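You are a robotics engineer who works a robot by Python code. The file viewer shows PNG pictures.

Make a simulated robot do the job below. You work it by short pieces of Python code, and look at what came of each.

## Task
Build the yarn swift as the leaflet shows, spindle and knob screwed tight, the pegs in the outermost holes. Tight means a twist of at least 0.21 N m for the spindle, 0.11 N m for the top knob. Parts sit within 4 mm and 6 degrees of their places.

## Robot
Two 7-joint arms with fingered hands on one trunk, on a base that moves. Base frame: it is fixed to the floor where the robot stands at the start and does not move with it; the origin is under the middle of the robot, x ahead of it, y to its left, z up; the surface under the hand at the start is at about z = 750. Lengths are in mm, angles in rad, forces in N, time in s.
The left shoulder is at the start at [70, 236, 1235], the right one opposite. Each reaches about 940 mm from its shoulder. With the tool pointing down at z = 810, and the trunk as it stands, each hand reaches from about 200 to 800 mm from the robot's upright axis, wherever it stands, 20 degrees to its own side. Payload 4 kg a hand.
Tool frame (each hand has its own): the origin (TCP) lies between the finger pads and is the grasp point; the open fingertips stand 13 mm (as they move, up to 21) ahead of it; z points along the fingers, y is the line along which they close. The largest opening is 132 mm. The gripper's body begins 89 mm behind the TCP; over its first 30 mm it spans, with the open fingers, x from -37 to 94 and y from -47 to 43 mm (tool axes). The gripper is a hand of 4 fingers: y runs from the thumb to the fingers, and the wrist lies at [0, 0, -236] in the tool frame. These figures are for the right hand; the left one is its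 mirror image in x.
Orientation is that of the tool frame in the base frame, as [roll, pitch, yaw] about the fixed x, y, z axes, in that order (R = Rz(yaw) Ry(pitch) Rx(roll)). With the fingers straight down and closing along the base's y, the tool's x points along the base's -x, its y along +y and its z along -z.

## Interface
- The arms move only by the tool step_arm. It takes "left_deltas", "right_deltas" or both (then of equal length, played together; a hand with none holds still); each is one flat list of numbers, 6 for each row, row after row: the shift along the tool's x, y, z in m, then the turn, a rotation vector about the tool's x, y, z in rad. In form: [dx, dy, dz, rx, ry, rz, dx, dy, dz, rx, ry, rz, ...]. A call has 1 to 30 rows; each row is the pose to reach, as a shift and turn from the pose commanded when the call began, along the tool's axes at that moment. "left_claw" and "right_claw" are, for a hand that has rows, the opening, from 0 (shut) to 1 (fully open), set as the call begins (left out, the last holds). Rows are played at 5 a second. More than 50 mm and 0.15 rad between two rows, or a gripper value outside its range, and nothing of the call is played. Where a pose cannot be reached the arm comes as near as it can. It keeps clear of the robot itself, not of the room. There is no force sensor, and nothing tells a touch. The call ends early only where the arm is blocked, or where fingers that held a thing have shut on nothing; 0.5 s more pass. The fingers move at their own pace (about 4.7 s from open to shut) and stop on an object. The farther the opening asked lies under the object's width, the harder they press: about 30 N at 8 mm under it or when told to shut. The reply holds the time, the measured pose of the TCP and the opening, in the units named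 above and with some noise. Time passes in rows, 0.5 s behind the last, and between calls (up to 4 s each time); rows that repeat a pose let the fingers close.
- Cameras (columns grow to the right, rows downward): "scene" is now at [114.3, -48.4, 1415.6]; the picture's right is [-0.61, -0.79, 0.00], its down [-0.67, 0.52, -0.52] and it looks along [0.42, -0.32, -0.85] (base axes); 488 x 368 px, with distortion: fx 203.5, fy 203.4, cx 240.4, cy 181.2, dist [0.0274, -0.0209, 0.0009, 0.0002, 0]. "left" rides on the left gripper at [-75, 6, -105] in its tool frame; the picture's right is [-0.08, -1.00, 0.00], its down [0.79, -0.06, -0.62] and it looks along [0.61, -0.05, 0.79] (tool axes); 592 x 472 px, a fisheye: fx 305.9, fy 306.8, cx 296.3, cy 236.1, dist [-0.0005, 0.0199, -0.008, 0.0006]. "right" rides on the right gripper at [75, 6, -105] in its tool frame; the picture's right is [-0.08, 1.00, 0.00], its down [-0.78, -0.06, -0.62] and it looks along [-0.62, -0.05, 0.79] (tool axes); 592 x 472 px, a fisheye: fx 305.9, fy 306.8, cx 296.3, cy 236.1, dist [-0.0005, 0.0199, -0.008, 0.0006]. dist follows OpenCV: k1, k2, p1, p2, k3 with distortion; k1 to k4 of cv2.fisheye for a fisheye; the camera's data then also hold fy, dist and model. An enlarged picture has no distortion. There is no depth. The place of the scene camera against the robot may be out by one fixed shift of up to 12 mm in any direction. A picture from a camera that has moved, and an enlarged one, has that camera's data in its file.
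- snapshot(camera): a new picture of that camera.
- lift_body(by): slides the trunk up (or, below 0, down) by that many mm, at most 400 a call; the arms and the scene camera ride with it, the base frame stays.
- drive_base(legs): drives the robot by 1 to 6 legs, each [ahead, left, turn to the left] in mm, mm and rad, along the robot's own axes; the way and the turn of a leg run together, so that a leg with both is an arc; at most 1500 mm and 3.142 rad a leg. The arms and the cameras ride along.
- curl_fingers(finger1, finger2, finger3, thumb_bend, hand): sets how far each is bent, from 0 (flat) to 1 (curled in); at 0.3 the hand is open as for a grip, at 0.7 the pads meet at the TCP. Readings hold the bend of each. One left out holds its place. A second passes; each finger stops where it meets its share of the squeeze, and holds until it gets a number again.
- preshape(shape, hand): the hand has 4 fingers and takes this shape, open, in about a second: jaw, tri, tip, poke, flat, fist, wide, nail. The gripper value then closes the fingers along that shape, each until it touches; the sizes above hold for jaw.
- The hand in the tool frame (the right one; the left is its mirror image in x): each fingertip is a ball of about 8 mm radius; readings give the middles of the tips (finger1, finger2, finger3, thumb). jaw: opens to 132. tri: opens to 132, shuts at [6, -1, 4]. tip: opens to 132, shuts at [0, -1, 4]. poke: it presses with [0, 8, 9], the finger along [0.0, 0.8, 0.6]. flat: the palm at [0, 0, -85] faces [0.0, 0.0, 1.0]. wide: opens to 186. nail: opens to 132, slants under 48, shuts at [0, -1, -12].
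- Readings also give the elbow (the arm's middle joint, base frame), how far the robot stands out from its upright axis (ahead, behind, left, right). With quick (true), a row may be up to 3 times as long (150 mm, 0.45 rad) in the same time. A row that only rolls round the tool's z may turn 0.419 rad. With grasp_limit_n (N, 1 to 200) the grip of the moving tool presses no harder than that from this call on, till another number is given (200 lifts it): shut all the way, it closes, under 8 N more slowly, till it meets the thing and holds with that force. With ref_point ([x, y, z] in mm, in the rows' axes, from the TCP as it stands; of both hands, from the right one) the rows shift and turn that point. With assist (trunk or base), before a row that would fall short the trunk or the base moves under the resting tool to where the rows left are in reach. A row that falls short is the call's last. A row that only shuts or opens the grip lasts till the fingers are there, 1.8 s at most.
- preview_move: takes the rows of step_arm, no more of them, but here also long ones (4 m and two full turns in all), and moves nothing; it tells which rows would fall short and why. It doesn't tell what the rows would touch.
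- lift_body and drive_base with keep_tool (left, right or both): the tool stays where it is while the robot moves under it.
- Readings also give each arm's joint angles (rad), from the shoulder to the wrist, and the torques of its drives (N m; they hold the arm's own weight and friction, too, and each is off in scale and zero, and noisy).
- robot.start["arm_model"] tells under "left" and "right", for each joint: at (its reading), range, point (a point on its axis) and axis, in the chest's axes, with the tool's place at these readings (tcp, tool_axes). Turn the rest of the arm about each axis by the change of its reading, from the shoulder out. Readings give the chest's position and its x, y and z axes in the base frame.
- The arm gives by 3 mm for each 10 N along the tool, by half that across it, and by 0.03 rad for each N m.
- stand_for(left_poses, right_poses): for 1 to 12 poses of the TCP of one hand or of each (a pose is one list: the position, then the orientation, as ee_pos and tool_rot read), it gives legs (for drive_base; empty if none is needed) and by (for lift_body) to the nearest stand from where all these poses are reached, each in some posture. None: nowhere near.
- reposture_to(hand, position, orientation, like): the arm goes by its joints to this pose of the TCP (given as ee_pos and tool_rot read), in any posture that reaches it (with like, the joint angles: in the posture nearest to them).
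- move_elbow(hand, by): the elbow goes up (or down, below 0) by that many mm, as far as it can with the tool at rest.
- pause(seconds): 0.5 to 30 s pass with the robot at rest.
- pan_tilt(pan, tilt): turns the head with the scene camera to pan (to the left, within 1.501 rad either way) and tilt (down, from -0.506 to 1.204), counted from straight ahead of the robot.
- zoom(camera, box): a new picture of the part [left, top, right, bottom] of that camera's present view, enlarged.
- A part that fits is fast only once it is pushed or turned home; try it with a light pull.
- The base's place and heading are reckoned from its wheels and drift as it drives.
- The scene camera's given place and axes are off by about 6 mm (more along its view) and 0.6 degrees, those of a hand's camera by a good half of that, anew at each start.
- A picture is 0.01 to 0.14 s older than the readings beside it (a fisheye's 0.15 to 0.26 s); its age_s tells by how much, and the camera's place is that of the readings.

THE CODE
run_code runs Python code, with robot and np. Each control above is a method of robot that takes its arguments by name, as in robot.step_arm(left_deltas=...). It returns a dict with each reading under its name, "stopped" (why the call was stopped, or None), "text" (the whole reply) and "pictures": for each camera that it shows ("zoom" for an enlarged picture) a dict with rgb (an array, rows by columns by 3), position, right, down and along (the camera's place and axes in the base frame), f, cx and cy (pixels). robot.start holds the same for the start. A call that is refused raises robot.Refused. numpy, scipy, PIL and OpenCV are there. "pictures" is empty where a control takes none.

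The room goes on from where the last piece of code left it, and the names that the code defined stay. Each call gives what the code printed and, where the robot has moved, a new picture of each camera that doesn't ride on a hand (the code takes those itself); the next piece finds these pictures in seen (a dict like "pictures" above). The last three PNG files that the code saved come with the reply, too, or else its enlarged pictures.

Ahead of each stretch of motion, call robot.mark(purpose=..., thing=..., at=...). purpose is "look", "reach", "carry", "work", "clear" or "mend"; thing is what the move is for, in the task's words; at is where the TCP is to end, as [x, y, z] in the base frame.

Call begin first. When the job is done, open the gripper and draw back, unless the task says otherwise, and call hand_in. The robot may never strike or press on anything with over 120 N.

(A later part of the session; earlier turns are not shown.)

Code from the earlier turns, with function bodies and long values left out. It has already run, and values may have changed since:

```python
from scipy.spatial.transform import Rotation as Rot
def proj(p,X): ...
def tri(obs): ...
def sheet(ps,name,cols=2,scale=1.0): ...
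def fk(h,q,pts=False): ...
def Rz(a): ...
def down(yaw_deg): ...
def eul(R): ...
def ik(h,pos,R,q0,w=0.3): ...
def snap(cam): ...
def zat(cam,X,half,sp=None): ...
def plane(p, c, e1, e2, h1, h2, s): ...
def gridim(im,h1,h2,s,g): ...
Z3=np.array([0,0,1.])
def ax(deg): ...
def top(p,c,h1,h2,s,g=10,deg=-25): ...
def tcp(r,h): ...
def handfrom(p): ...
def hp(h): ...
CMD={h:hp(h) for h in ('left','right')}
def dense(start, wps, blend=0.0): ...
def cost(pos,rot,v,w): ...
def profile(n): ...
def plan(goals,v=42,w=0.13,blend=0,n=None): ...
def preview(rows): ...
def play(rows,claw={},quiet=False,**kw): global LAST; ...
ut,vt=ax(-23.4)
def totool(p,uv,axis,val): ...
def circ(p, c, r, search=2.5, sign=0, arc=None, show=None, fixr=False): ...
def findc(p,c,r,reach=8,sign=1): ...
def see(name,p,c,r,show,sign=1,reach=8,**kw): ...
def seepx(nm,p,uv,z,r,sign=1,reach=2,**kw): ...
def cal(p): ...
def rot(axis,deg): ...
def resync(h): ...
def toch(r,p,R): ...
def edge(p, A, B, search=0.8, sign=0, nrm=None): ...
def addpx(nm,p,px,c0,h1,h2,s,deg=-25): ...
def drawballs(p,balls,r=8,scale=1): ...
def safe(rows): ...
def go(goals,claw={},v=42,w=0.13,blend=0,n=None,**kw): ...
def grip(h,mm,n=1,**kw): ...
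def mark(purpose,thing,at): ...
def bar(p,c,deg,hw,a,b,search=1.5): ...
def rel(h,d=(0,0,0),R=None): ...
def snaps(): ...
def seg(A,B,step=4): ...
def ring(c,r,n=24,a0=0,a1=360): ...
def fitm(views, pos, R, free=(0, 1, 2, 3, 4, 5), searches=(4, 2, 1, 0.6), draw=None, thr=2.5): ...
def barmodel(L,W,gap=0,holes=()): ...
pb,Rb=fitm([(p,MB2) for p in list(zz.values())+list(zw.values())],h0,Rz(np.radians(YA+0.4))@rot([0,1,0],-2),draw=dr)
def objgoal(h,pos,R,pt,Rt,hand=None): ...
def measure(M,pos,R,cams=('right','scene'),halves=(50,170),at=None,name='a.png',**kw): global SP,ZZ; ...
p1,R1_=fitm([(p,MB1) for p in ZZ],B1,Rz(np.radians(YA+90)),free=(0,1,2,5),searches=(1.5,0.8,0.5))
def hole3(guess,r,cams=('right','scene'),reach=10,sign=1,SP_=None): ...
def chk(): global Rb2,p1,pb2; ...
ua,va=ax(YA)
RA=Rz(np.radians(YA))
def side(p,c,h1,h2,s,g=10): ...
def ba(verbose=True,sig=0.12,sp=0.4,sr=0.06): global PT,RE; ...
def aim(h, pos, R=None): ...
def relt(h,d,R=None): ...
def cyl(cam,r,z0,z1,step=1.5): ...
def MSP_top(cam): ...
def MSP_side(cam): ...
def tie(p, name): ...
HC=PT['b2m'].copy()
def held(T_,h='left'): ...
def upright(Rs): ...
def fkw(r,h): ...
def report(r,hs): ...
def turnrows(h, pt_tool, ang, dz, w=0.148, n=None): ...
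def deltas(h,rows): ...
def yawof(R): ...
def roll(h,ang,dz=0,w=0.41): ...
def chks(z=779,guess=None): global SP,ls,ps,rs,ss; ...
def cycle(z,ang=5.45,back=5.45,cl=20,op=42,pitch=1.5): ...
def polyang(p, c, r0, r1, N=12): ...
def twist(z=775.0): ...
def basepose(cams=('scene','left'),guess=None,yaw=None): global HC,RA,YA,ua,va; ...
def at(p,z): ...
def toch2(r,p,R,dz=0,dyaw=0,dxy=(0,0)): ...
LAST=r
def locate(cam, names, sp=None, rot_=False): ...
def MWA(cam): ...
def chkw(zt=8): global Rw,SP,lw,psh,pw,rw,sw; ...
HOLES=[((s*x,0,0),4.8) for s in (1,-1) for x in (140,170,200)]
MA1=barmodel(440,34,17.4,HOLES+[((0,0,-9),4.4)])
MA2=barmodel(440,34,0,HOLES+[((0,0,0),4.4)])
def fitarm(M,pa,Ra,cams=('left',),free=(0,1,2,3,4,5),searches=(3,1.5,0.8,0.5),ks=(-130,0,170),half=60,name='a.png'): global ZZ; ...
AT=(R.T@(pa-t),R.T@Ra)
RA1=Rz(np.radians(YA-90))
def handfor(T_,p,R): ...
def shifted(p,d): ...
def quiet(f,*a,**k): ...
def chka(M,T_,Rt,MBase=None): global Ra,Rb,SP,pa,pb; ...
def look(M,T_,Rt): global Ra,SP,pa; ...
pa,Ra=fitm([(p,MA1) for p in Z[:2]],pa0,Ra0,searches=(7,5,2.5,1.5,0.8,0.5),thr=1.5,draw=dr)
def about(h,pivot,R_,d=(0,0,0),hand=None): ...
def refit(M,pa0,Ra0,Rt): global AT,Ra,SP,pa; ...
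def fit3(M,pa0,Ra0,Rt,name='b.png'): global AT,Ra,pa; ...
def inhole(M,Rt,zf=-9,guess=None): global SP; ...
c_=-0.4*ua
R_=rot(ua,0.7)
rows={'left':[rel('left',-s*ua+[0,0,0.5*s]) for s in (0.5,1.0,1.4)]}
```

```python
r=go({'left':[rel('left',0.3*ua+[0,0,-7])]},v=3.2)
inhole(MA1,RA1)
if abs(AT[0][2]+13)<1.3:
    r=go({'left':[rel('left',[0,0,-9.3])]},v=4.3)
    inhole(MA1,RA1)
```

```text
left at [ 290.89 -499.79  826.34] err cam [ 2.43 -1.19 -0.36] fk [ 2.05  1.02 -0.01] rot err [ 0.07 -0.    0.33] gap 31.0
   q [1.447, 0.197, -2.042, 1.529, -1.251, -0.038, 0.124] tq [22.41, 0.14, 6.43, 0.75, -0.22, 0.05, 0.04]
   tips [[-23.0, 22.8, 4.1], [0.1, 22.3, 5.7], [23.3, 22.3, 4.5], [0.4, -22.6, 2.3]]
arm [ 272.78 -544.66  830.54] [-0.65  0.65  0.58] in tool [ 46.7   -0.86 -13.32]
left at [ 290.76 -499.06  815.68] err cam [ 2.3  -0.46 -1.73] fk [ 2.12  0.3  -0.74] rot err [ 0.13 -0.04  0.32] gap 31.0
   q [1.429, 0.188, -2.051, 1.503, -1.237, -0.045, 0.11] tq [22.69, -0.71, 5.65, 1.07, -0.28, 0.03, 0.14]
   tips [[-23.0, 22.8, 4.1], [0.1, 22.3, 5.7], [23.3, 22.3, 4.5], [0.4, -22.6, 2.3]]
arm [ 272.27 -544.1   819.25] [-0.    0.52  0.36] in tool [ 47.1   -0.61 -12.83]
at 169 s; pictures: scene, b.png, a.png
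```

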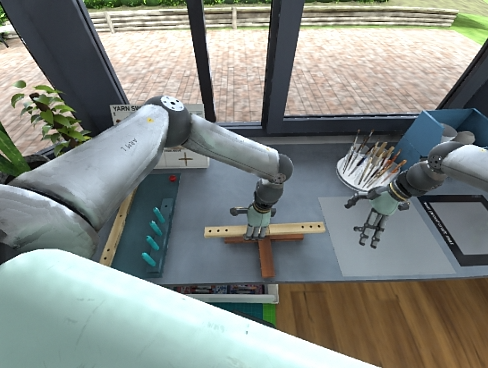

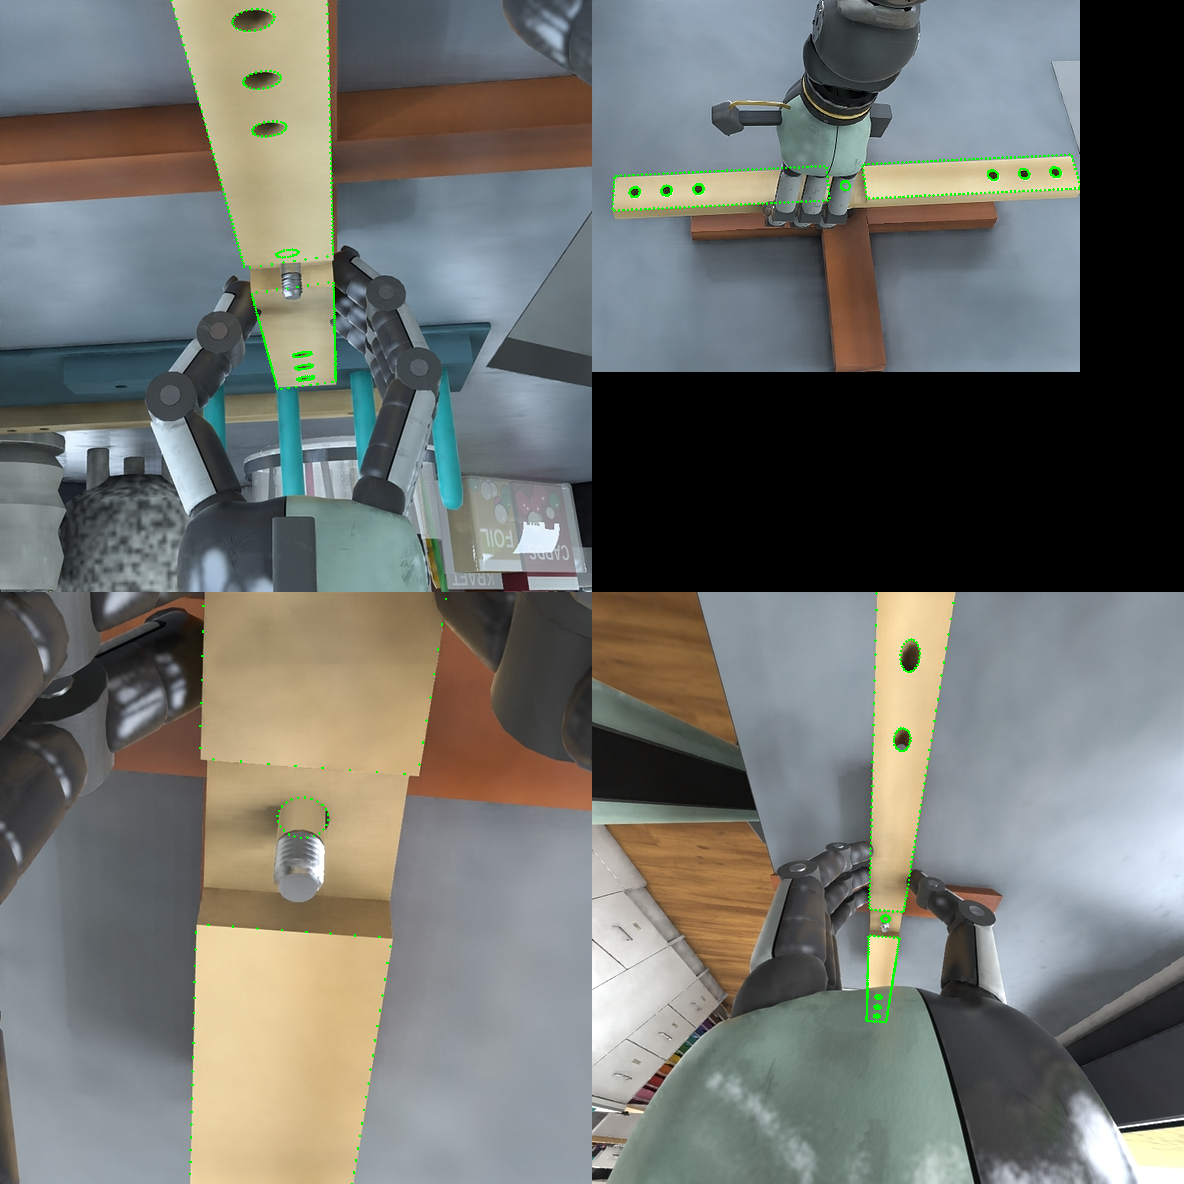

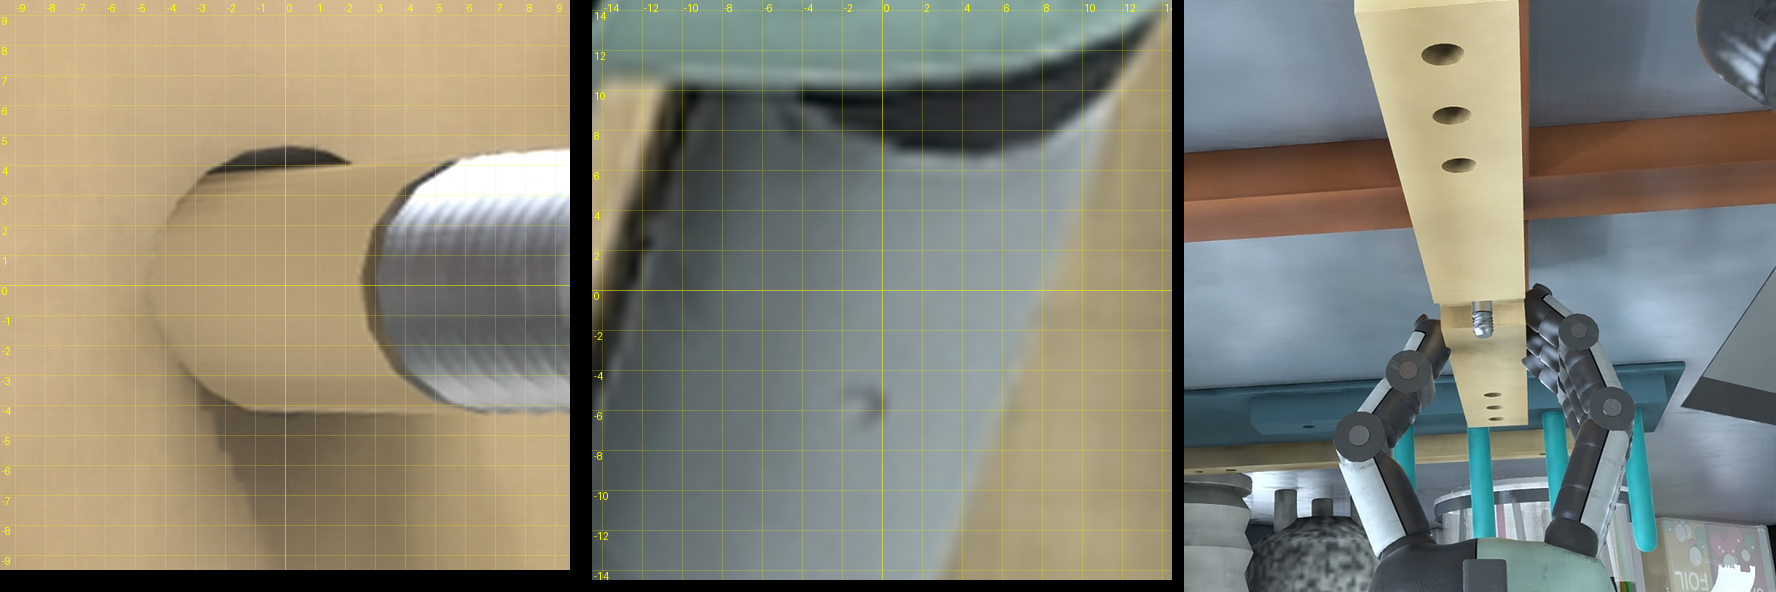

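```python
mark('clear','lower arm',CMD['left'][0]+[0,0,45])
p=rel('left',[0,0,-0.8])
r=play({'left':[p]*3},{'left':54},quiet=True)
ya2=np.degrees(np.arctan2(*(PT['a2f2']-PT['a2h1'])[1::-1]));u2,v2=ax(ya2);RG=down(ya2);G2=PT['a2c']+53*u2;print(ya2)
mark('reach','upper arm (notch down)',at(G2,776))
wp=[rel('left',[0,0,45]),(at(G2-260*vt,905),down(ya2+25)),(at(G2-70*vt,905),RG),(at(G2,855),RG),(at(G2,812),RG)]
r=go({'left':wp},{'left':48},v=38,blend=22)
```

```text
-23.25686550930669
left at [645.26 -83.22 813.17] err cam [0.18 1.59 1.17] fk [0.24 2.99 1.2 ] rot err [0.29 0.12 0.43] gap 49.0
   q [1.501, 1.213, -2.269, 1.169, -0.846, 0.253, -2.726] tq [14.46, 2.56, 4.84, -2.62, 0.01, -0.03, 0.17]
   tips [[-23.0, 32.8, 5.1], [-0.3, 32.1, 5.2], [23.0, 32.2, 4.8], [0.2, -34.1, 2.7]]
at 175 s; pictures: scene
```

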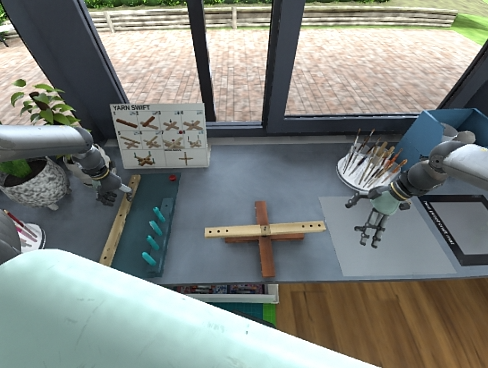

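```python
SP=snaps();t,R=handfrom(SP['left'])
pa,Ra=fitarm(MA2,at(PT['a2c'],776),Rz(np.radians(ya2)),free=(0,1,2,5),searches=(7,4,2,1,0.5),ks=(130,0,-170))
o=R.T@(pa+53*Ra[:,0]-t);print('grip point in tool',o,yawof(R))
def fitlow(M=MA1,guess=None):
    global p1,R1a,pb,Rb,ZL
    dr=[];ZL=[zat('right',at(HC,810),110,SP['right']),zat('scene',at(HC,810),250,SP['scene']),zat('scene',at(HC,810),60,SP['scene'])]
    p1,R1a=fitm([(p,M) for p in ZL],at(HC,818.5),RA1 if guess is None else guess,searches=(7,5,2.5,1.5,0.8,0.5),thr=1.5,draw=dr)
    pb,Rb=fitm([(p,barmodel(300,44,25)) for p in ZL+[zat('right',at(HC,790),170,SP['right'])]],at(p1,774),RA,free=(0,1,2,5),searches=(4,2.5,1.5,0.8,0.5),thr=1.5)
    sheet(dr,'b.png',cols=3)
fitlow()
```

```text
fit [596.32 -65.05 769.73] rpy [  0.     0.   -23.04] med 0.03 [126, 122, 152]
grip point in tool [-1.02 -2.61 43.43] -22.823722199302427
fit [ 271.4  -546.21  818.72] rpy [   1.     -0.   -112.38] med 0.14 [369, 399, 130]
fit [ 272.02 -546.39  773.71] rpy [  0.     0.   -23.94] med 0.14 [101, 157, 86, 148]
at 175 s; pictures: a.png, b.png
```

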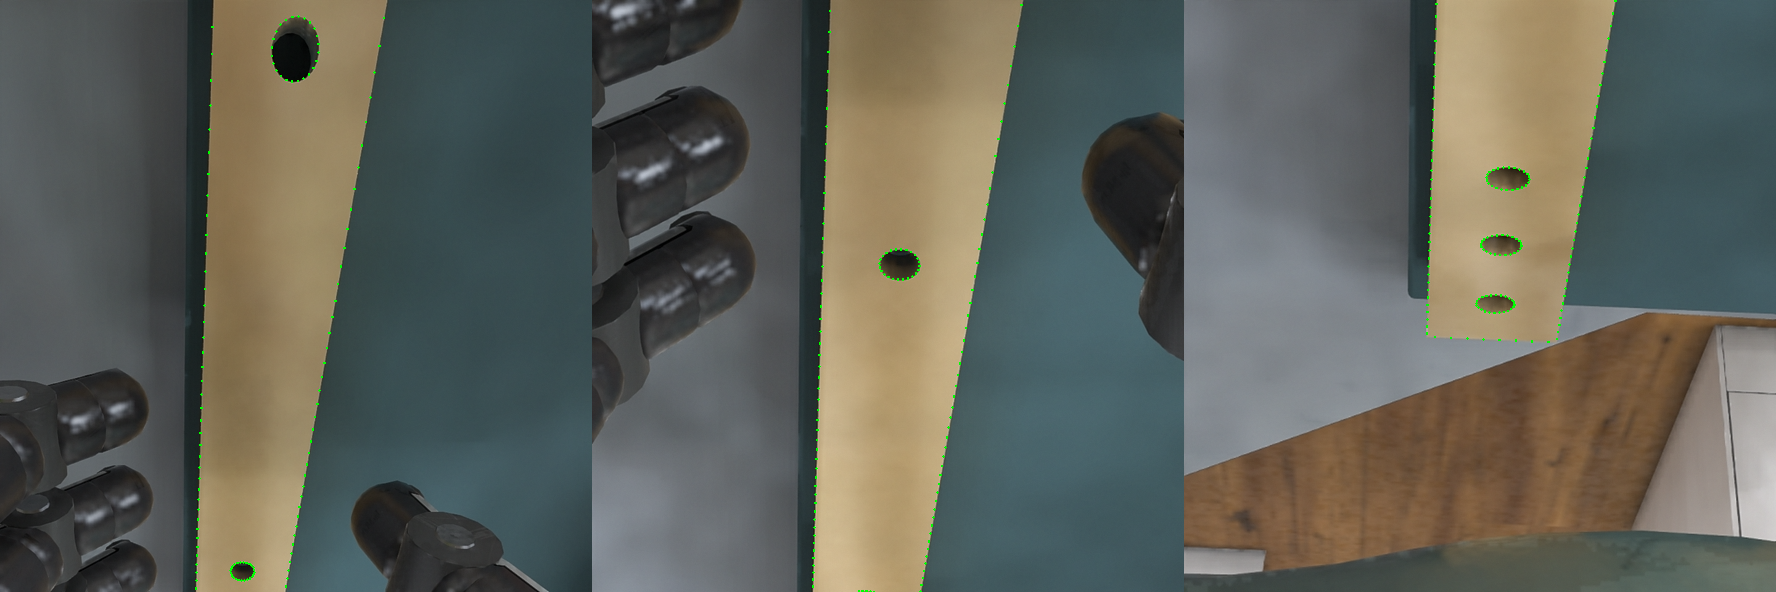

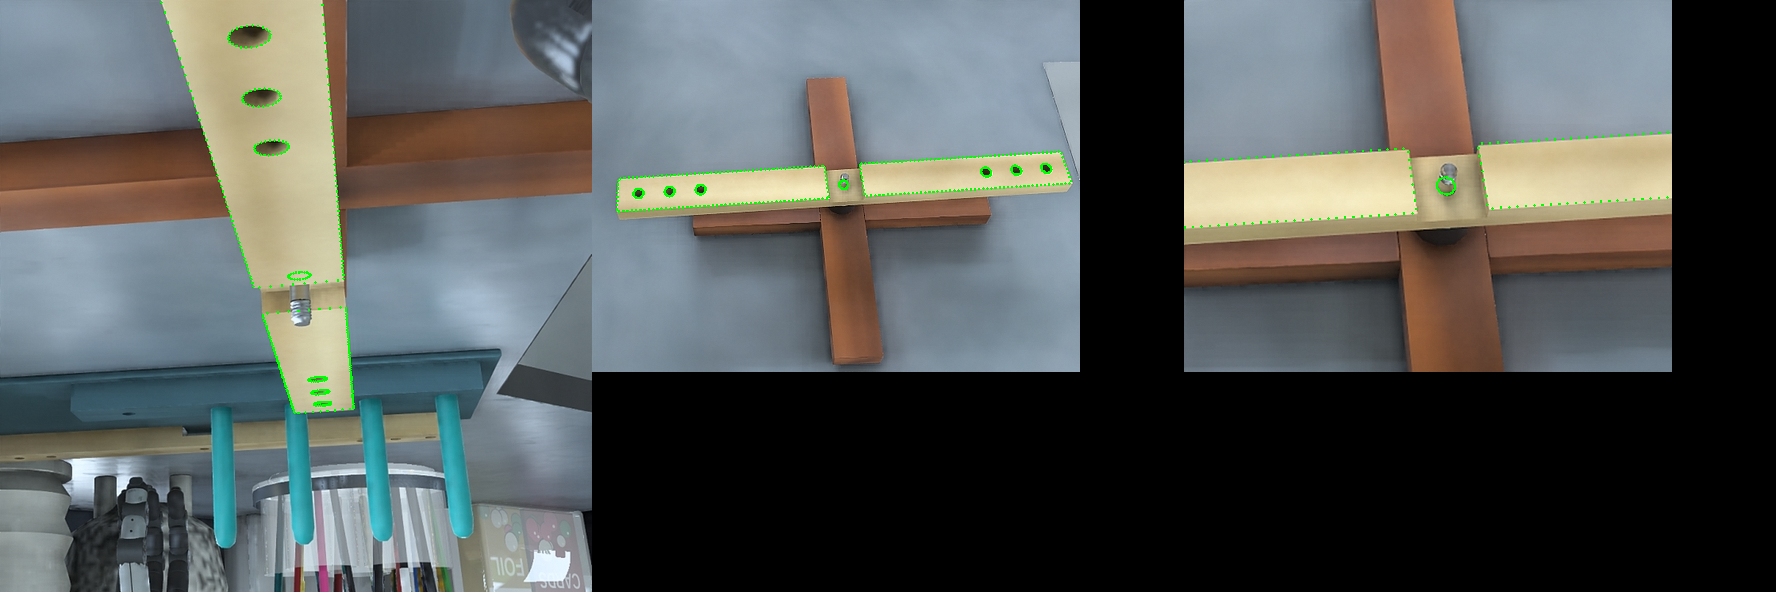

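```python
print(LAST['chest position'],LAST['chest axes'],t,hp('left')[0])
tips=np.array([[-23,32.4,5],[0,32.4,5],[23,32.4,5],[0,-34,3.3]])@R.T+t
rs=zat('right',t-[0,0,20],50,SP['right']);ss=zat('scene',t-[0,0,20],50,SP['scene'])
dx=locate('left',['a2f3','a2c','a2h2','a2h1'],SP['left'])
dr=[]
fitm([(zat('scene',PT['a2c'],240,SP['scene']),MA2),(rs,MA2),(zat('right',PT['a2c'],230,SP['right']),MA2)],PT['a2c'],Rz(np.radians(ya2)),free=(0,1,2,5),draw=dr)
sheet([drawballs(rs,tips),drawballs(ss,tips),side(rs,t-[0,0,20],49,49,6,5)]+dr,'a.png',cols=3)
```

```text
[-101.4, -254.9, 1324.6] [[0.7281, -0.6855, 0.0019], [0.6855, 0.7281, 0.0046], [-0.0045, -0.002, 1.0]] [645.26 -83.22 813.17] [645.26 -83.22 813.17]
camera offset [-8.    4.99 10.9  -1.14 -2.67  0.75] rms 1.8983627637367897
fit [597.61 -63.14 775.34] rpy [  0.     0.   -23.24] med 0.14 [268, 216, 312]
at 175 s; pictures: loc.png, a.png
```

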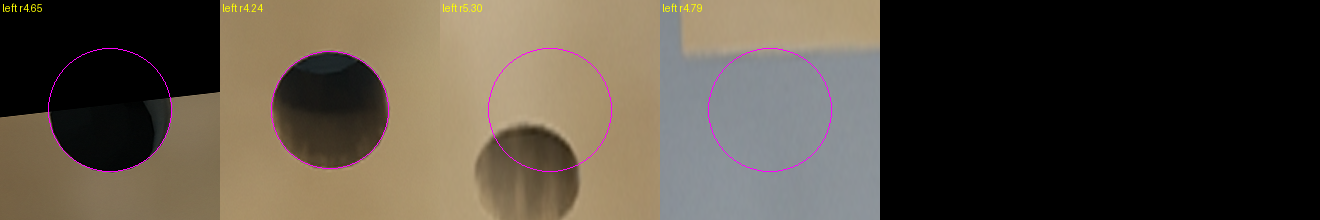

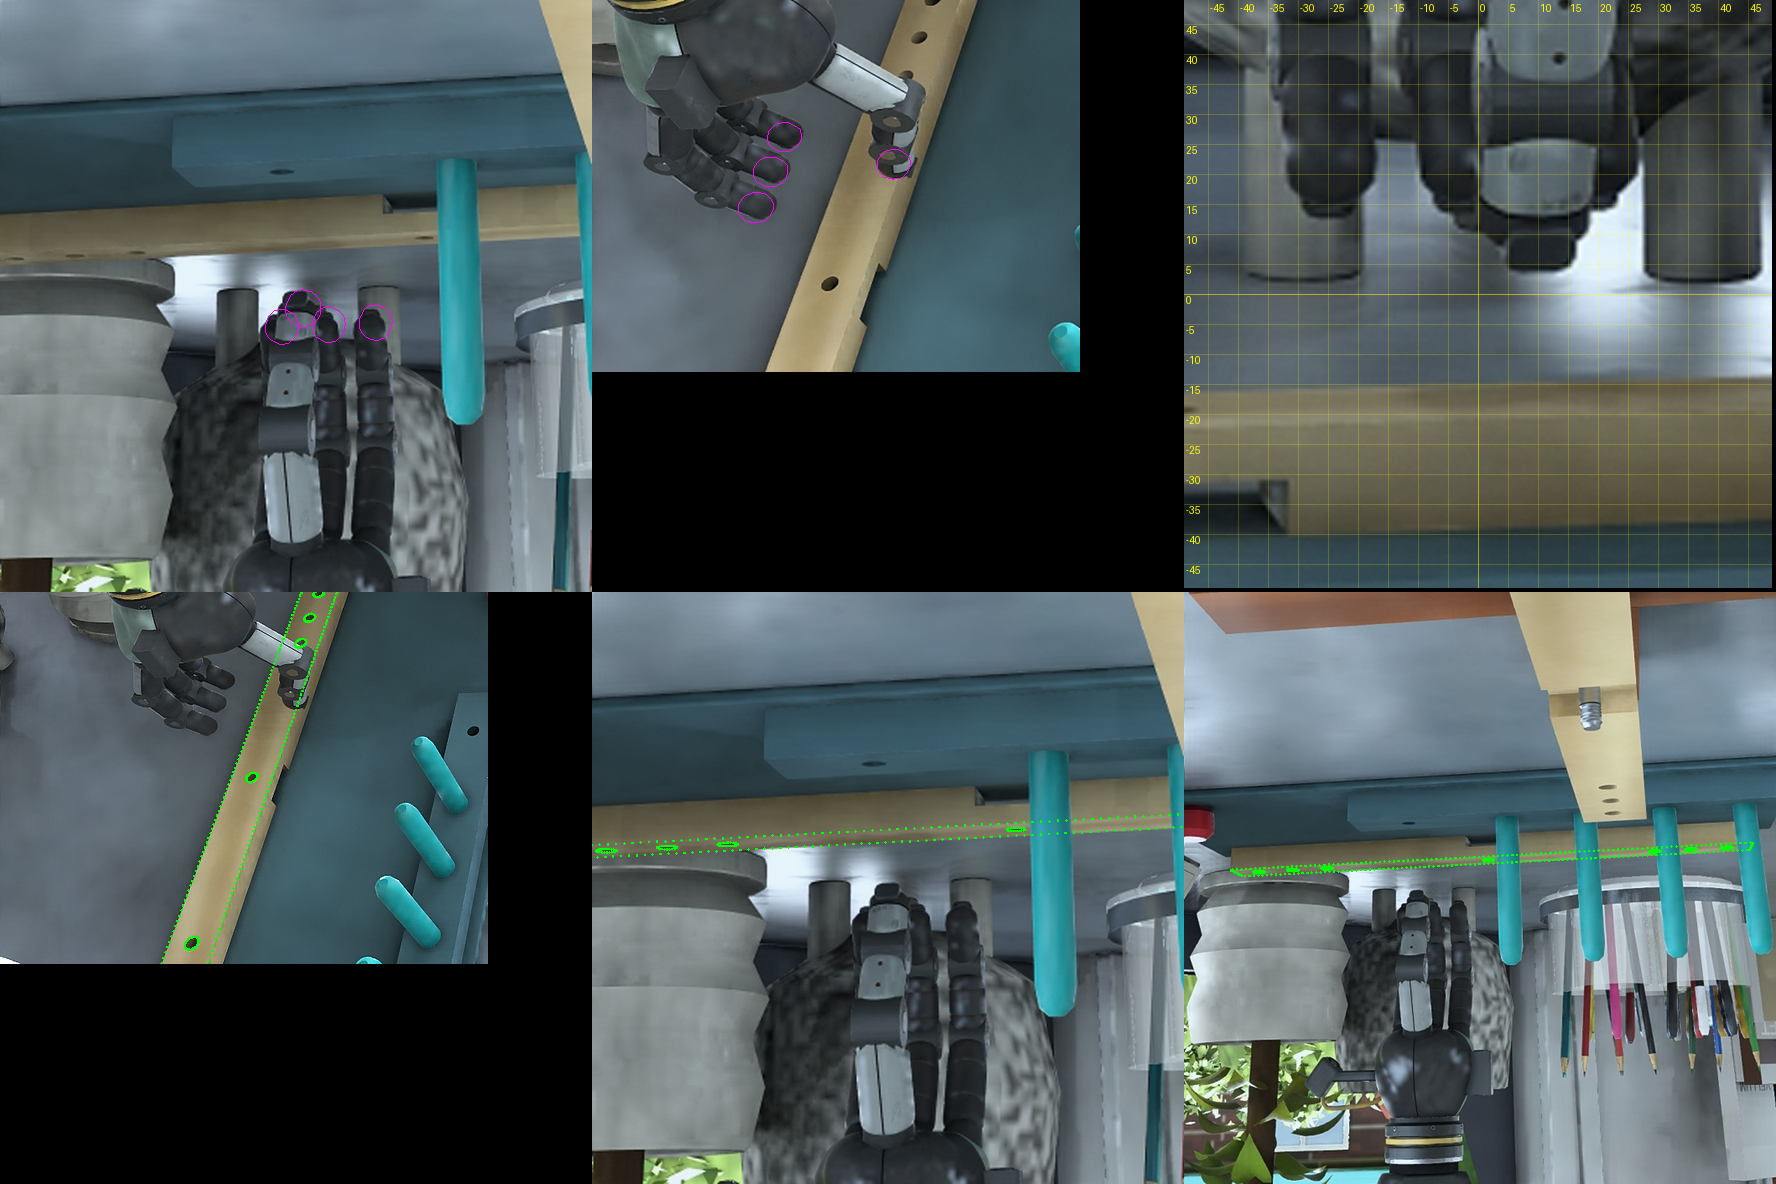

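```python
def profile(n):
    w=np.ones(n)
    if n>=7: w[0]=0.35;w[1]=0.75;w[-3:]=[0.75,0.35,0.06]
    elif n>=5: w[0]=0.5;w[-2:]=[0.6,0.15]
    elif n>=3: w[0]=0.7;w[-1]=0.35
    return w
d=R@np.array([-0.5,-1.8,38.6]);R_=RG@R.T
r=go({'left':[rel('left',d,R_)]},{'left':42},v=11)
SP=snaps();t,R=handfrom(SP['left'])
pa,Ra=fitarm(MA2,t+R@[53,-0.8,-1],Rz(np.radians(ya2)),free=(0,1,2,5),searches=(5,3,1.5,0.8,0.5),ks=(130,0,-170))
o=R.T@(pa+53*Ra[:,0]-t);print('grip point in tool',o)
assert abs(o[1]+1)<3 and -3.5<o[2]<3.5
r=play({'left':[relt('left',[0,o[1]+0.7,np.clip(o[2]+1.2,-1,3)])]*4},{'left':23})
mark('carry','upper arm (notch down)',at(HC+53*ua,818))
r=go({'left':[rel('left',[0,0,40])]},v=12)
SP=snaps();t,R=handfrom(SP['left'])
pa,Ra=fitarm(MA2,t+R@[53,-0.7,0],Ra@rot([0,1,0],-1),searches=(5,3,1.5,0.8,0.5),ks=(130,0,-170));AT=(R.T@(pa-t),R.T@Ra);print(AT[0])
```

```text
left at [645.41 -84.66 773.62] err cam [0.65 1.81 0.23] fk [1.25 2.1  1.53] rot err [-0.01 -0.09  0.27] gap 42.3
   q [1.372, 1.148, -2.258, 1.086, -0.728, 0.291, -2.697] tq [14.09, 4.14, 3.87, -4.0, 0.11, 0.04, 0.06]
   tips [[-23.0, 29.2, 4.9], [-0.6, 29.2, 5.5], [22.4, 29.0, 6.1], [-0.2, -30.0, 3.1]]
fit [596.95 -62.6  776.94] rpy [  0.     0.   -23.11] med 0.05 [156, 213, 152]
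grip point in tool [ 0.22  1.25 -3.33]
left at [645.48 -82.29 774.12] err cam [-0.07  2.39 -0.26] fk [-0.47  4.9  -0.29] rot err [-0.02 -0.16  0.21] gap 31.1
   q [1.37, 1.154, -2.26, 1.087, -0.726, 0.291, -2.698] tq [14.87, 5.26, 3.48, -3.76, -0.04, -0.03, 0.18]
   tips [[-23.4, 22.2, 4.9], [0.1, 22.1, 5.2], [23.7, 21.8, 5.1], [0.0, -23.8, 2.2]]
left at [644.93 -83.78 813.61] err cam [-0.61  0.9  -0.77] fk [-1.72  2.7  -0.23] rot err [ 0.03 -0.19  0.19] gap 30.8
   q [1.497, 1.227, -2.251, 1.183, -0.85, 0.241, -2.742] tq [14.45, 1.17, 4.26, -3.67, -0.08, 0.04, 0.09]
   tips [[-23.4, 22.2, 4.9], [0.1, 22.1, 5.2], [23.7, 21.8, 5.1], [0.0, -23.8, 2.2]]
fit [595.99 -64.44 815.98] rpy [ -1.56  -1.24 -23.33] med 0.05 [160, 227, 166]
[52.58 -1.78 -2.72]
at 180 s; pictures: scene, a.png
```

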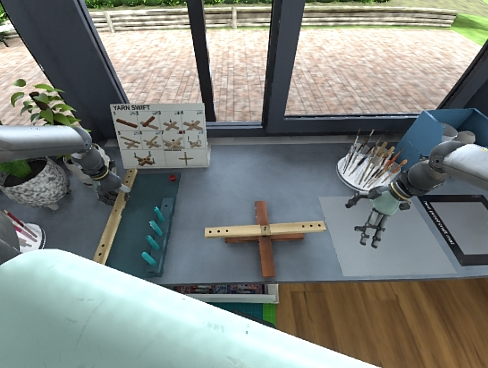

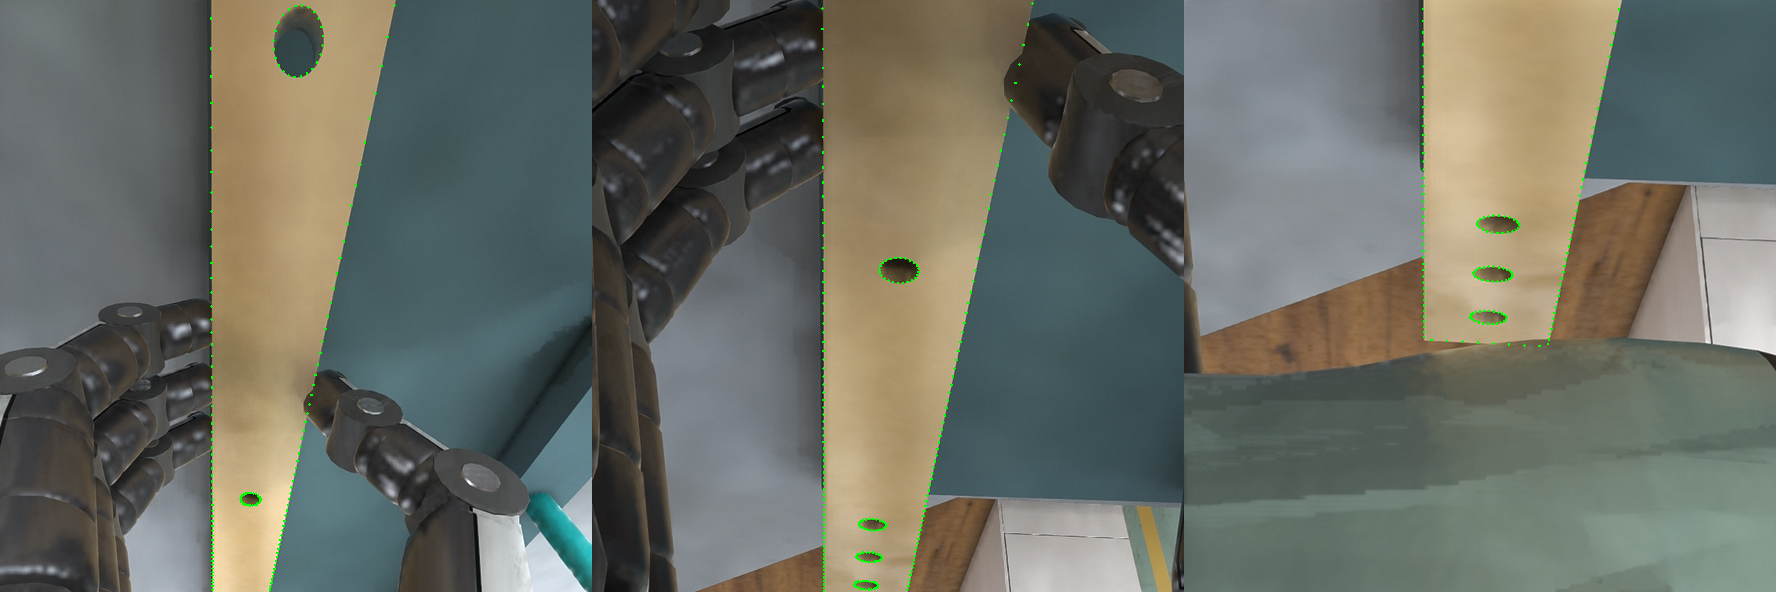

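```python
HC=at((p1+pb)/2,774.5);YA=-23.94;ua,va=ax(YA);RA=Rz(np.radians(YA))
RA1=Rz(np.radians(-112.38));RA2=Rz(np.radians(-22.38))
hg,hR=handfor(AT,at(HC,850),RA2);hg=hg-np.array([2.0,-0.3,-1.0]);hR=rot(Z3,-0.33)@hR
w1=rel('left',[0,0,108]-25*vt);w2=(w1[0]-200*vt-15*ut,w1[1])
r=go({'left':[w1,w2,(hg+[0,0,32]+5*va,hR),(hg,hR)]},v=36,blend=30)
```

```text
left at [ 321.38 -563.71  844.77] err cam [ 2.43  0.7  -2.77] fk [ 2.74  1.86 -2.68] rot err [-0.28 -0.09 -0.05] gap 30.8
   q [1.461, 0.244, -1.962, 1.433, -1.161, -0.035, -1.585] tq [24.0, 0.09, 6.63, 0.81, -0.05, 0.01, 0.17]
   tips [[-23.4, 22.2, 4.9], [0.1, 22.1, 5.2], [23.7, 21.8, 5.1], [0.0, -23.8, 2.2]]
at 185 s; pictures: scene
```

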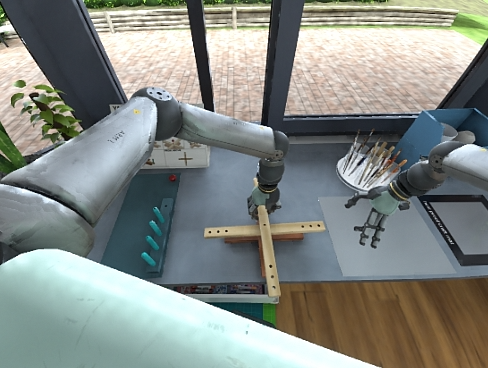

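```python
MA1b=barmodel(440,34,17.4,HOLES)
def chk2():
    global SP,pa,Ra,p1,R1a,AT,OFF
    SP=snaps();pa0,Ra0=held(AT);t,R=handfrom(SP['left']);dr=[];kw=dict(searches=(4,2.5,1.5,0.8,0.5),thr=1.5)
    Zl=[zat('left',pa0,45,SP['left']),zat('left',pa0+60*Ra0[:,0],110,SP['left']),zat('left',pa0-170*Ra0[:,0],60,SP['left'])]
    pl,Rl=quiet(fitm,[(p,MA2) for p in Zl],pa0,Ra0,**kw);AT=(R.T@(pl-t),R.T@Rl)
    print('left: in tool',AT[0],'rot',np.degrees(Rot.from_matrix(Rl@RA2.T).as_rotvec())@RA)
    Z=[zat('right',at(HC,825),40,SP['right']),zat('scene',at(HC,825),60,SP['scene']),zat('right',at(HC,810),200,SP['right']),zat('scene',at(HC,810),250,SP['scene'])]
    p1,R1a=quiet(fitm,[(p,MA1b) for p in Z],at(HC,818.7),RA1,free=(0,1,2,5),**kw)
    pa,Ra=quiet(fitm,[(p,MA2) for p in Z],pl,Rl,draw=dr,**kw)
    OFF=(pa-9*Ra[:,2]-p1)@RA
    print('lower',p1,'%.2f'%np.degrees(eul(R1a)[2]),'| hole bottom - lower arm (u,v,z)',OFF,'rot',np.degrees(Rot.from_matrix(Ra@(Rz(np.pi/2)@R1a).T).as_rotvec())@RA)
    l=top(cal(zat('left',pl,10,SP['left'])),pl,9.5,9.5,30,1,YA)
    s=top(cal(zat('scene',pa,20,SP['scene'])),pa,29,29,10,5,YA)
    sheet([side(Z[0],at(p1,828),29,29,10,5),s,l],'a.png',cols=3)
chk2()
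```

```text
left: in tool [52.56 -1.8  -2.7 ] rot [ 0.07 -0.26 -0.33]
lower [ 271.76 -546.37  818.46] -112.39 | hole bottom - lower arm (u,v,z) [-0.11  2.79 19.42] rot [ 0.05 -0.31 -0.34]
at 185 s; pictures: a.png
```

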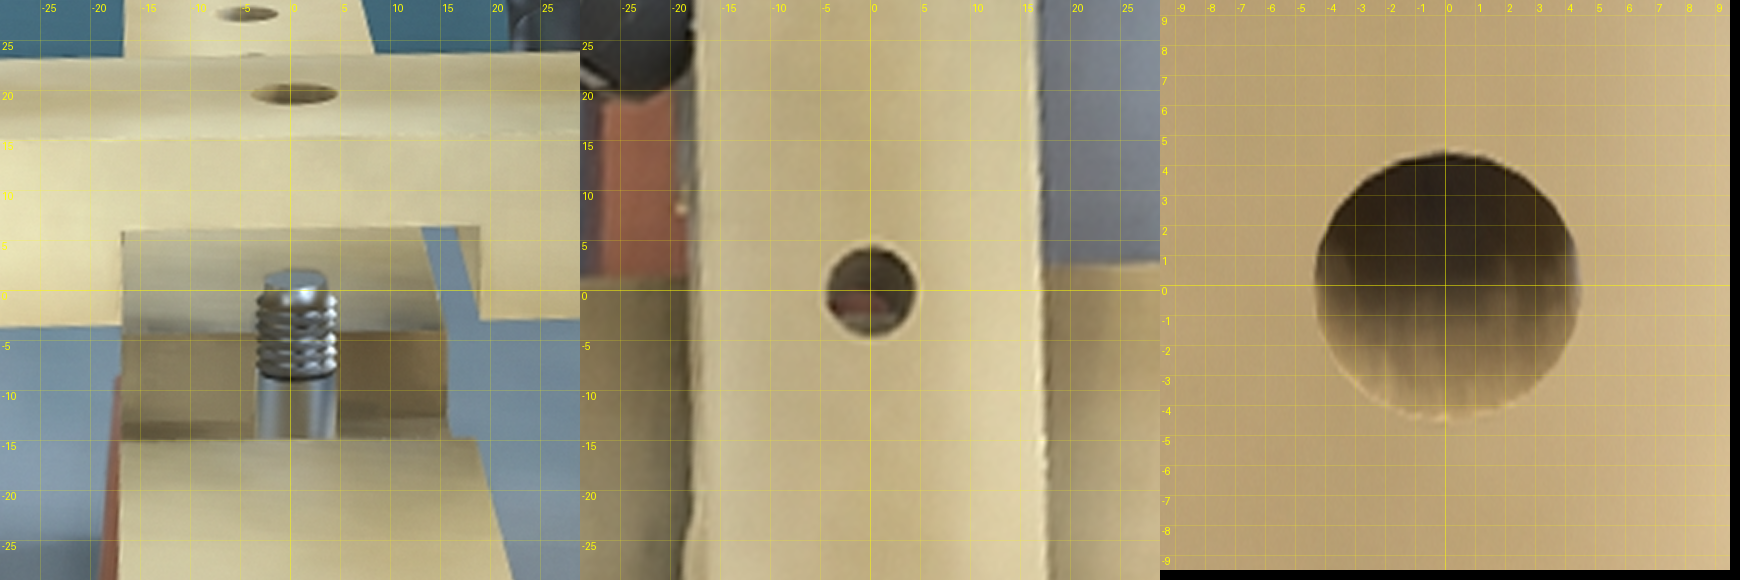

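```python
r=go({'left':[about('left',pa,rot(Z3,0.33)@rot(va,0.2),-2.8*va+[0,0,-6.8])]},v=4)
chk2()
```

```text
left at [ 321.88 -566.34  839.99] err cam [ 3.97  0.35 -0.57] fk [ 2.6   0.78 -1.88] rot err [-0.07  0.03  0.13] gap 30.8
   q [1.449, 0.229, -1.965, 1.403, -1.155, -0.028, -1.588] tq [23.49, -0.72, 6.59, 0.61, -0.02, 0.01, 0.05]
   tips [[-23.4, 22.2, 4.9], [0.1, 22.1, 5.2], [23.7, 21.8, 5.1], [0.0, -23.8, 2.2]]
left: in tool [52.57 -1.77 -2.7 ] rot [0.03 0.11 0.18]
lower [ 271.78 -546.38  818.43] -112.40 | hole bottom - lower arm (u,v,z) [-0.12 -0.95 15.28] rot [ 0.21 -0.    0.2 ]
at 186 s; pictures: scene, a.png
```

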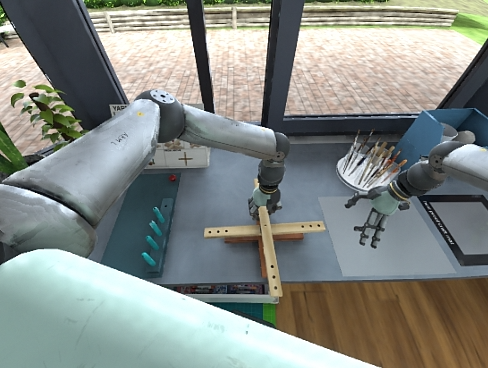

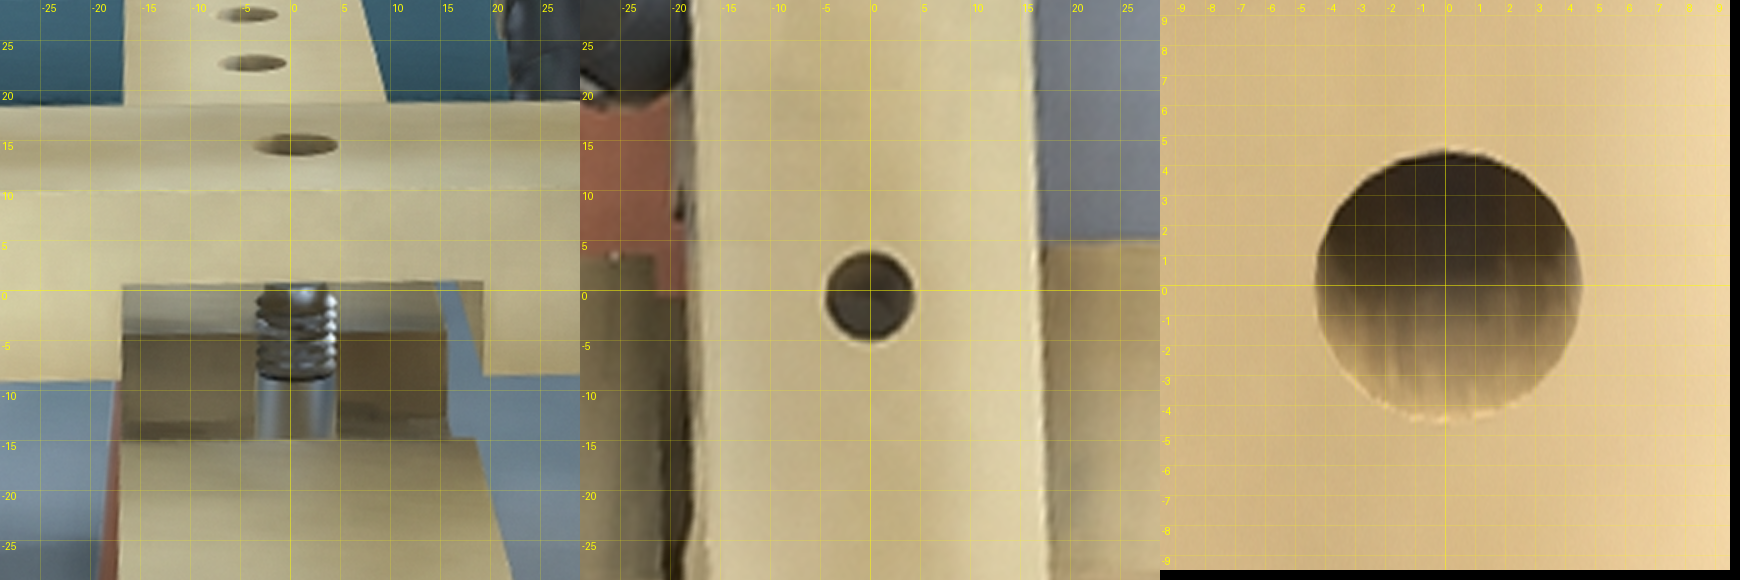

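```python
rows={'left':[about('left',pa,rot(Z3,-0.15),0.95*va+[0,0,-z]) for z in (1.5,4,7,9.5,11)]}
r=play(safe(rows))
chk2()
```

```text
left at [ 319.08 -566.31  828.7 ] err cam [ 0.83 -0.35 -0.85] fk [ 1.95  0.38 -1.31] rot err [-0.11  0.05  0.21] gap 30.8
   q [1.431, 0.222, -1.974, 1.384, -1.138, -0.037, -1.6] tq [23.23, 0.1, 6.36, 0.76, 0.03, 0.07, 0.09]
   tips [[-23.4, 22.2, 4.9], [0.1, 22.1, 5.2], [23.7, 21.8, 5.1], [0.0, -23.8, 2.2]]
left: in tool [52.53 -1.47 -3.07] rot [ 0.37  0.49 -0.15]
lower [ 271.79 -546.2   818.46] -112.69 | hole bottom - lower arm (u,v,z) [-1.1  -0.63  4.13] rot [0.14 0.33 0.21]
at 187 s; pictures: scene, a.png
```

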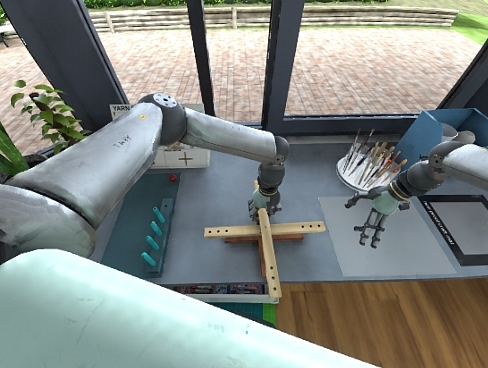

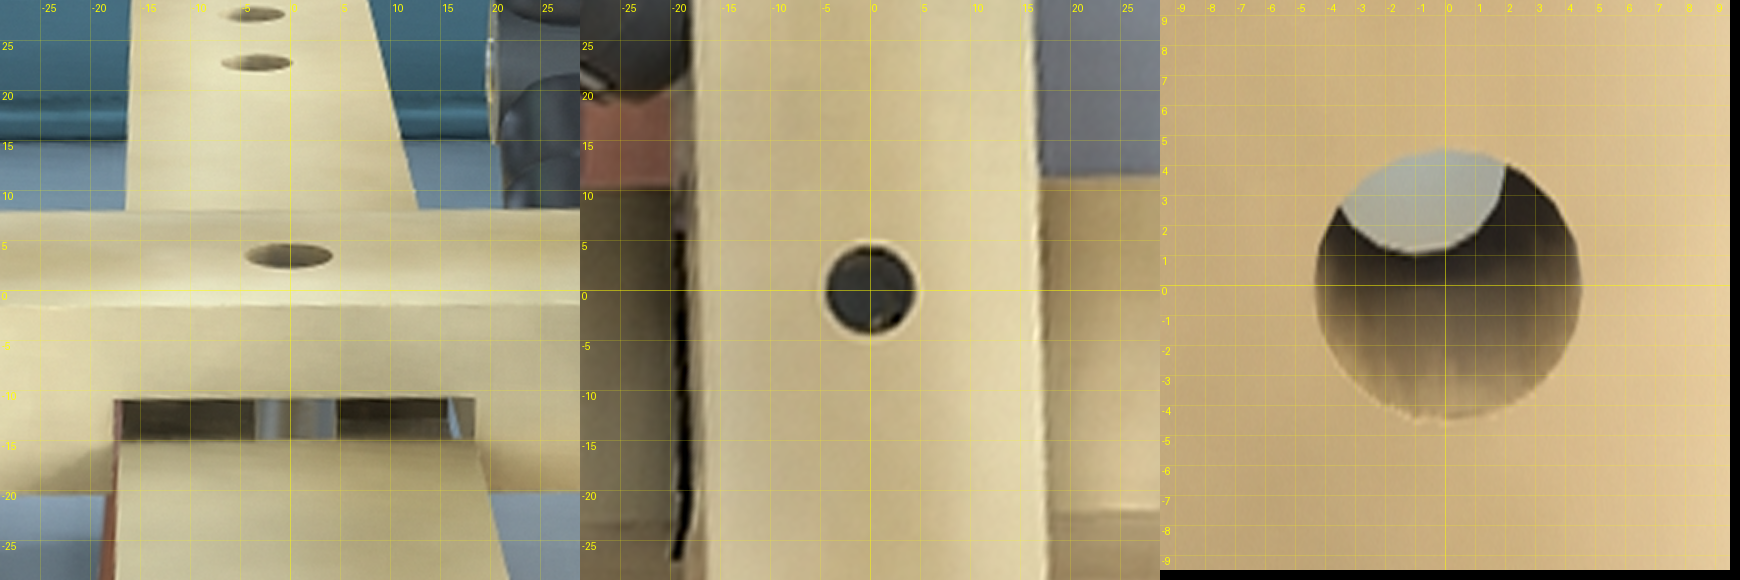

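```python
rows={'left':[rel('left',0.75*ua+1.2*va+[0,0,-z]) for z in (0.6,1.2)]}
r=play(safe(rows))
chk2()
```

```text
left at [ 320.75 -564.6   827.64] err cam [ 1.33  0.57 -0.71] fk [ 2.57  0.75 -1.62] rot err [-0.13  0.09  0.34] gap 30.8
   q [1.429, 0.225, -1.976, 1.382, -1.136, -0.038, -1.602] tq [24.31, 0.39, 6.48, 1.15, -0.26, 0.01, 0.17]
   tips [[-23.4, 22.2, 4.9], [0.1, 22.1, 5.2], [23.7, 21.8, 5.1], [0.0, -23.8, 2.2]]
left: in tool [52.55 -1.8  -2.58] rot [-0.05  0.1   0.24]
lower [ 272.15 -546.26  818.41] -112.67 | hole bottom - lower arm (u,v,z) [0.05 0.13 1.51] rot [-0.02 -0.06  0.44]
at 188 s; pictures: scene, a.png
```

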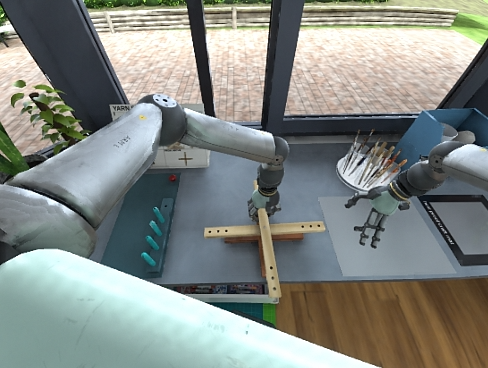

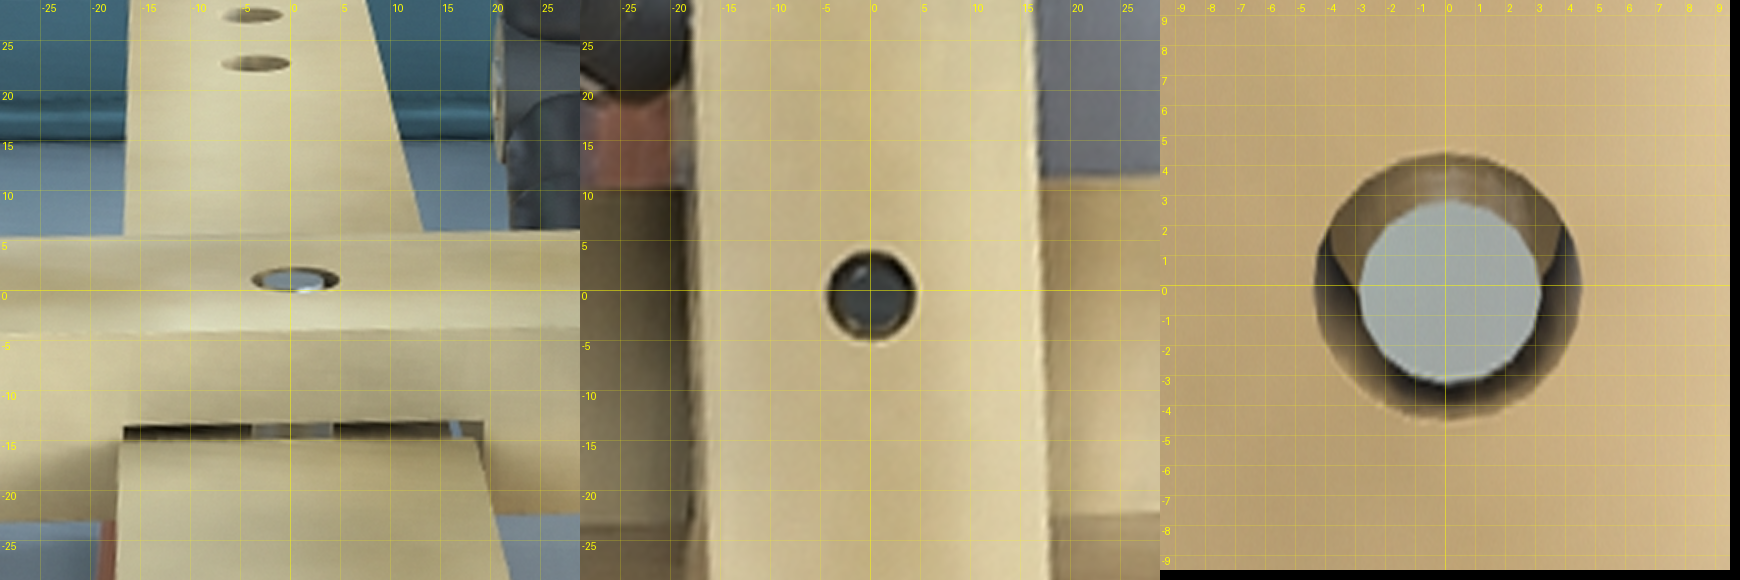

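```python
mark('work','upper arm into the lap of the lower',CMD['left'][0]-[0,0,11])
rows={'left':[about('left',pa,rot(Z3,-0.1*k),[0,0,-z]) for k,z in ((1,1.3),(2,3.5))]}
r=play(safe(rows))
chk2()
```

```text
left at [ 320.97 -564.96  823.35] err cam [ 1.62  0.38 -1.5 ] fk [ 2.28 -0.2  -0.69] rot err [-0.07 -0.08  0.51] gap 30.7
   q [1.424, 0.222, -1.977, 1.375, -1.131, -0.04, -1.604] tq [22.96, 0.15, 6.24, 0.98, 0.01, 0.1, 0.21]
   tips [[-23.4, 22.2, 4.9], [0.1, 22.1, 5.2], [23.7, 21.8, 5.1], [0.0, -23.8, 2.2]]
left: in tool [52.53 -2.06 -2.81] rot [0.78 0.22 0.31]
lower [ 271.7  -547.13  818.57] -112.67 | hole bottom - lower arm (u,v,z) [-1.23  0.7  -0.35] rot [0.34 0.5  0.51]
at 189 s; pictures: scene, a.png
```

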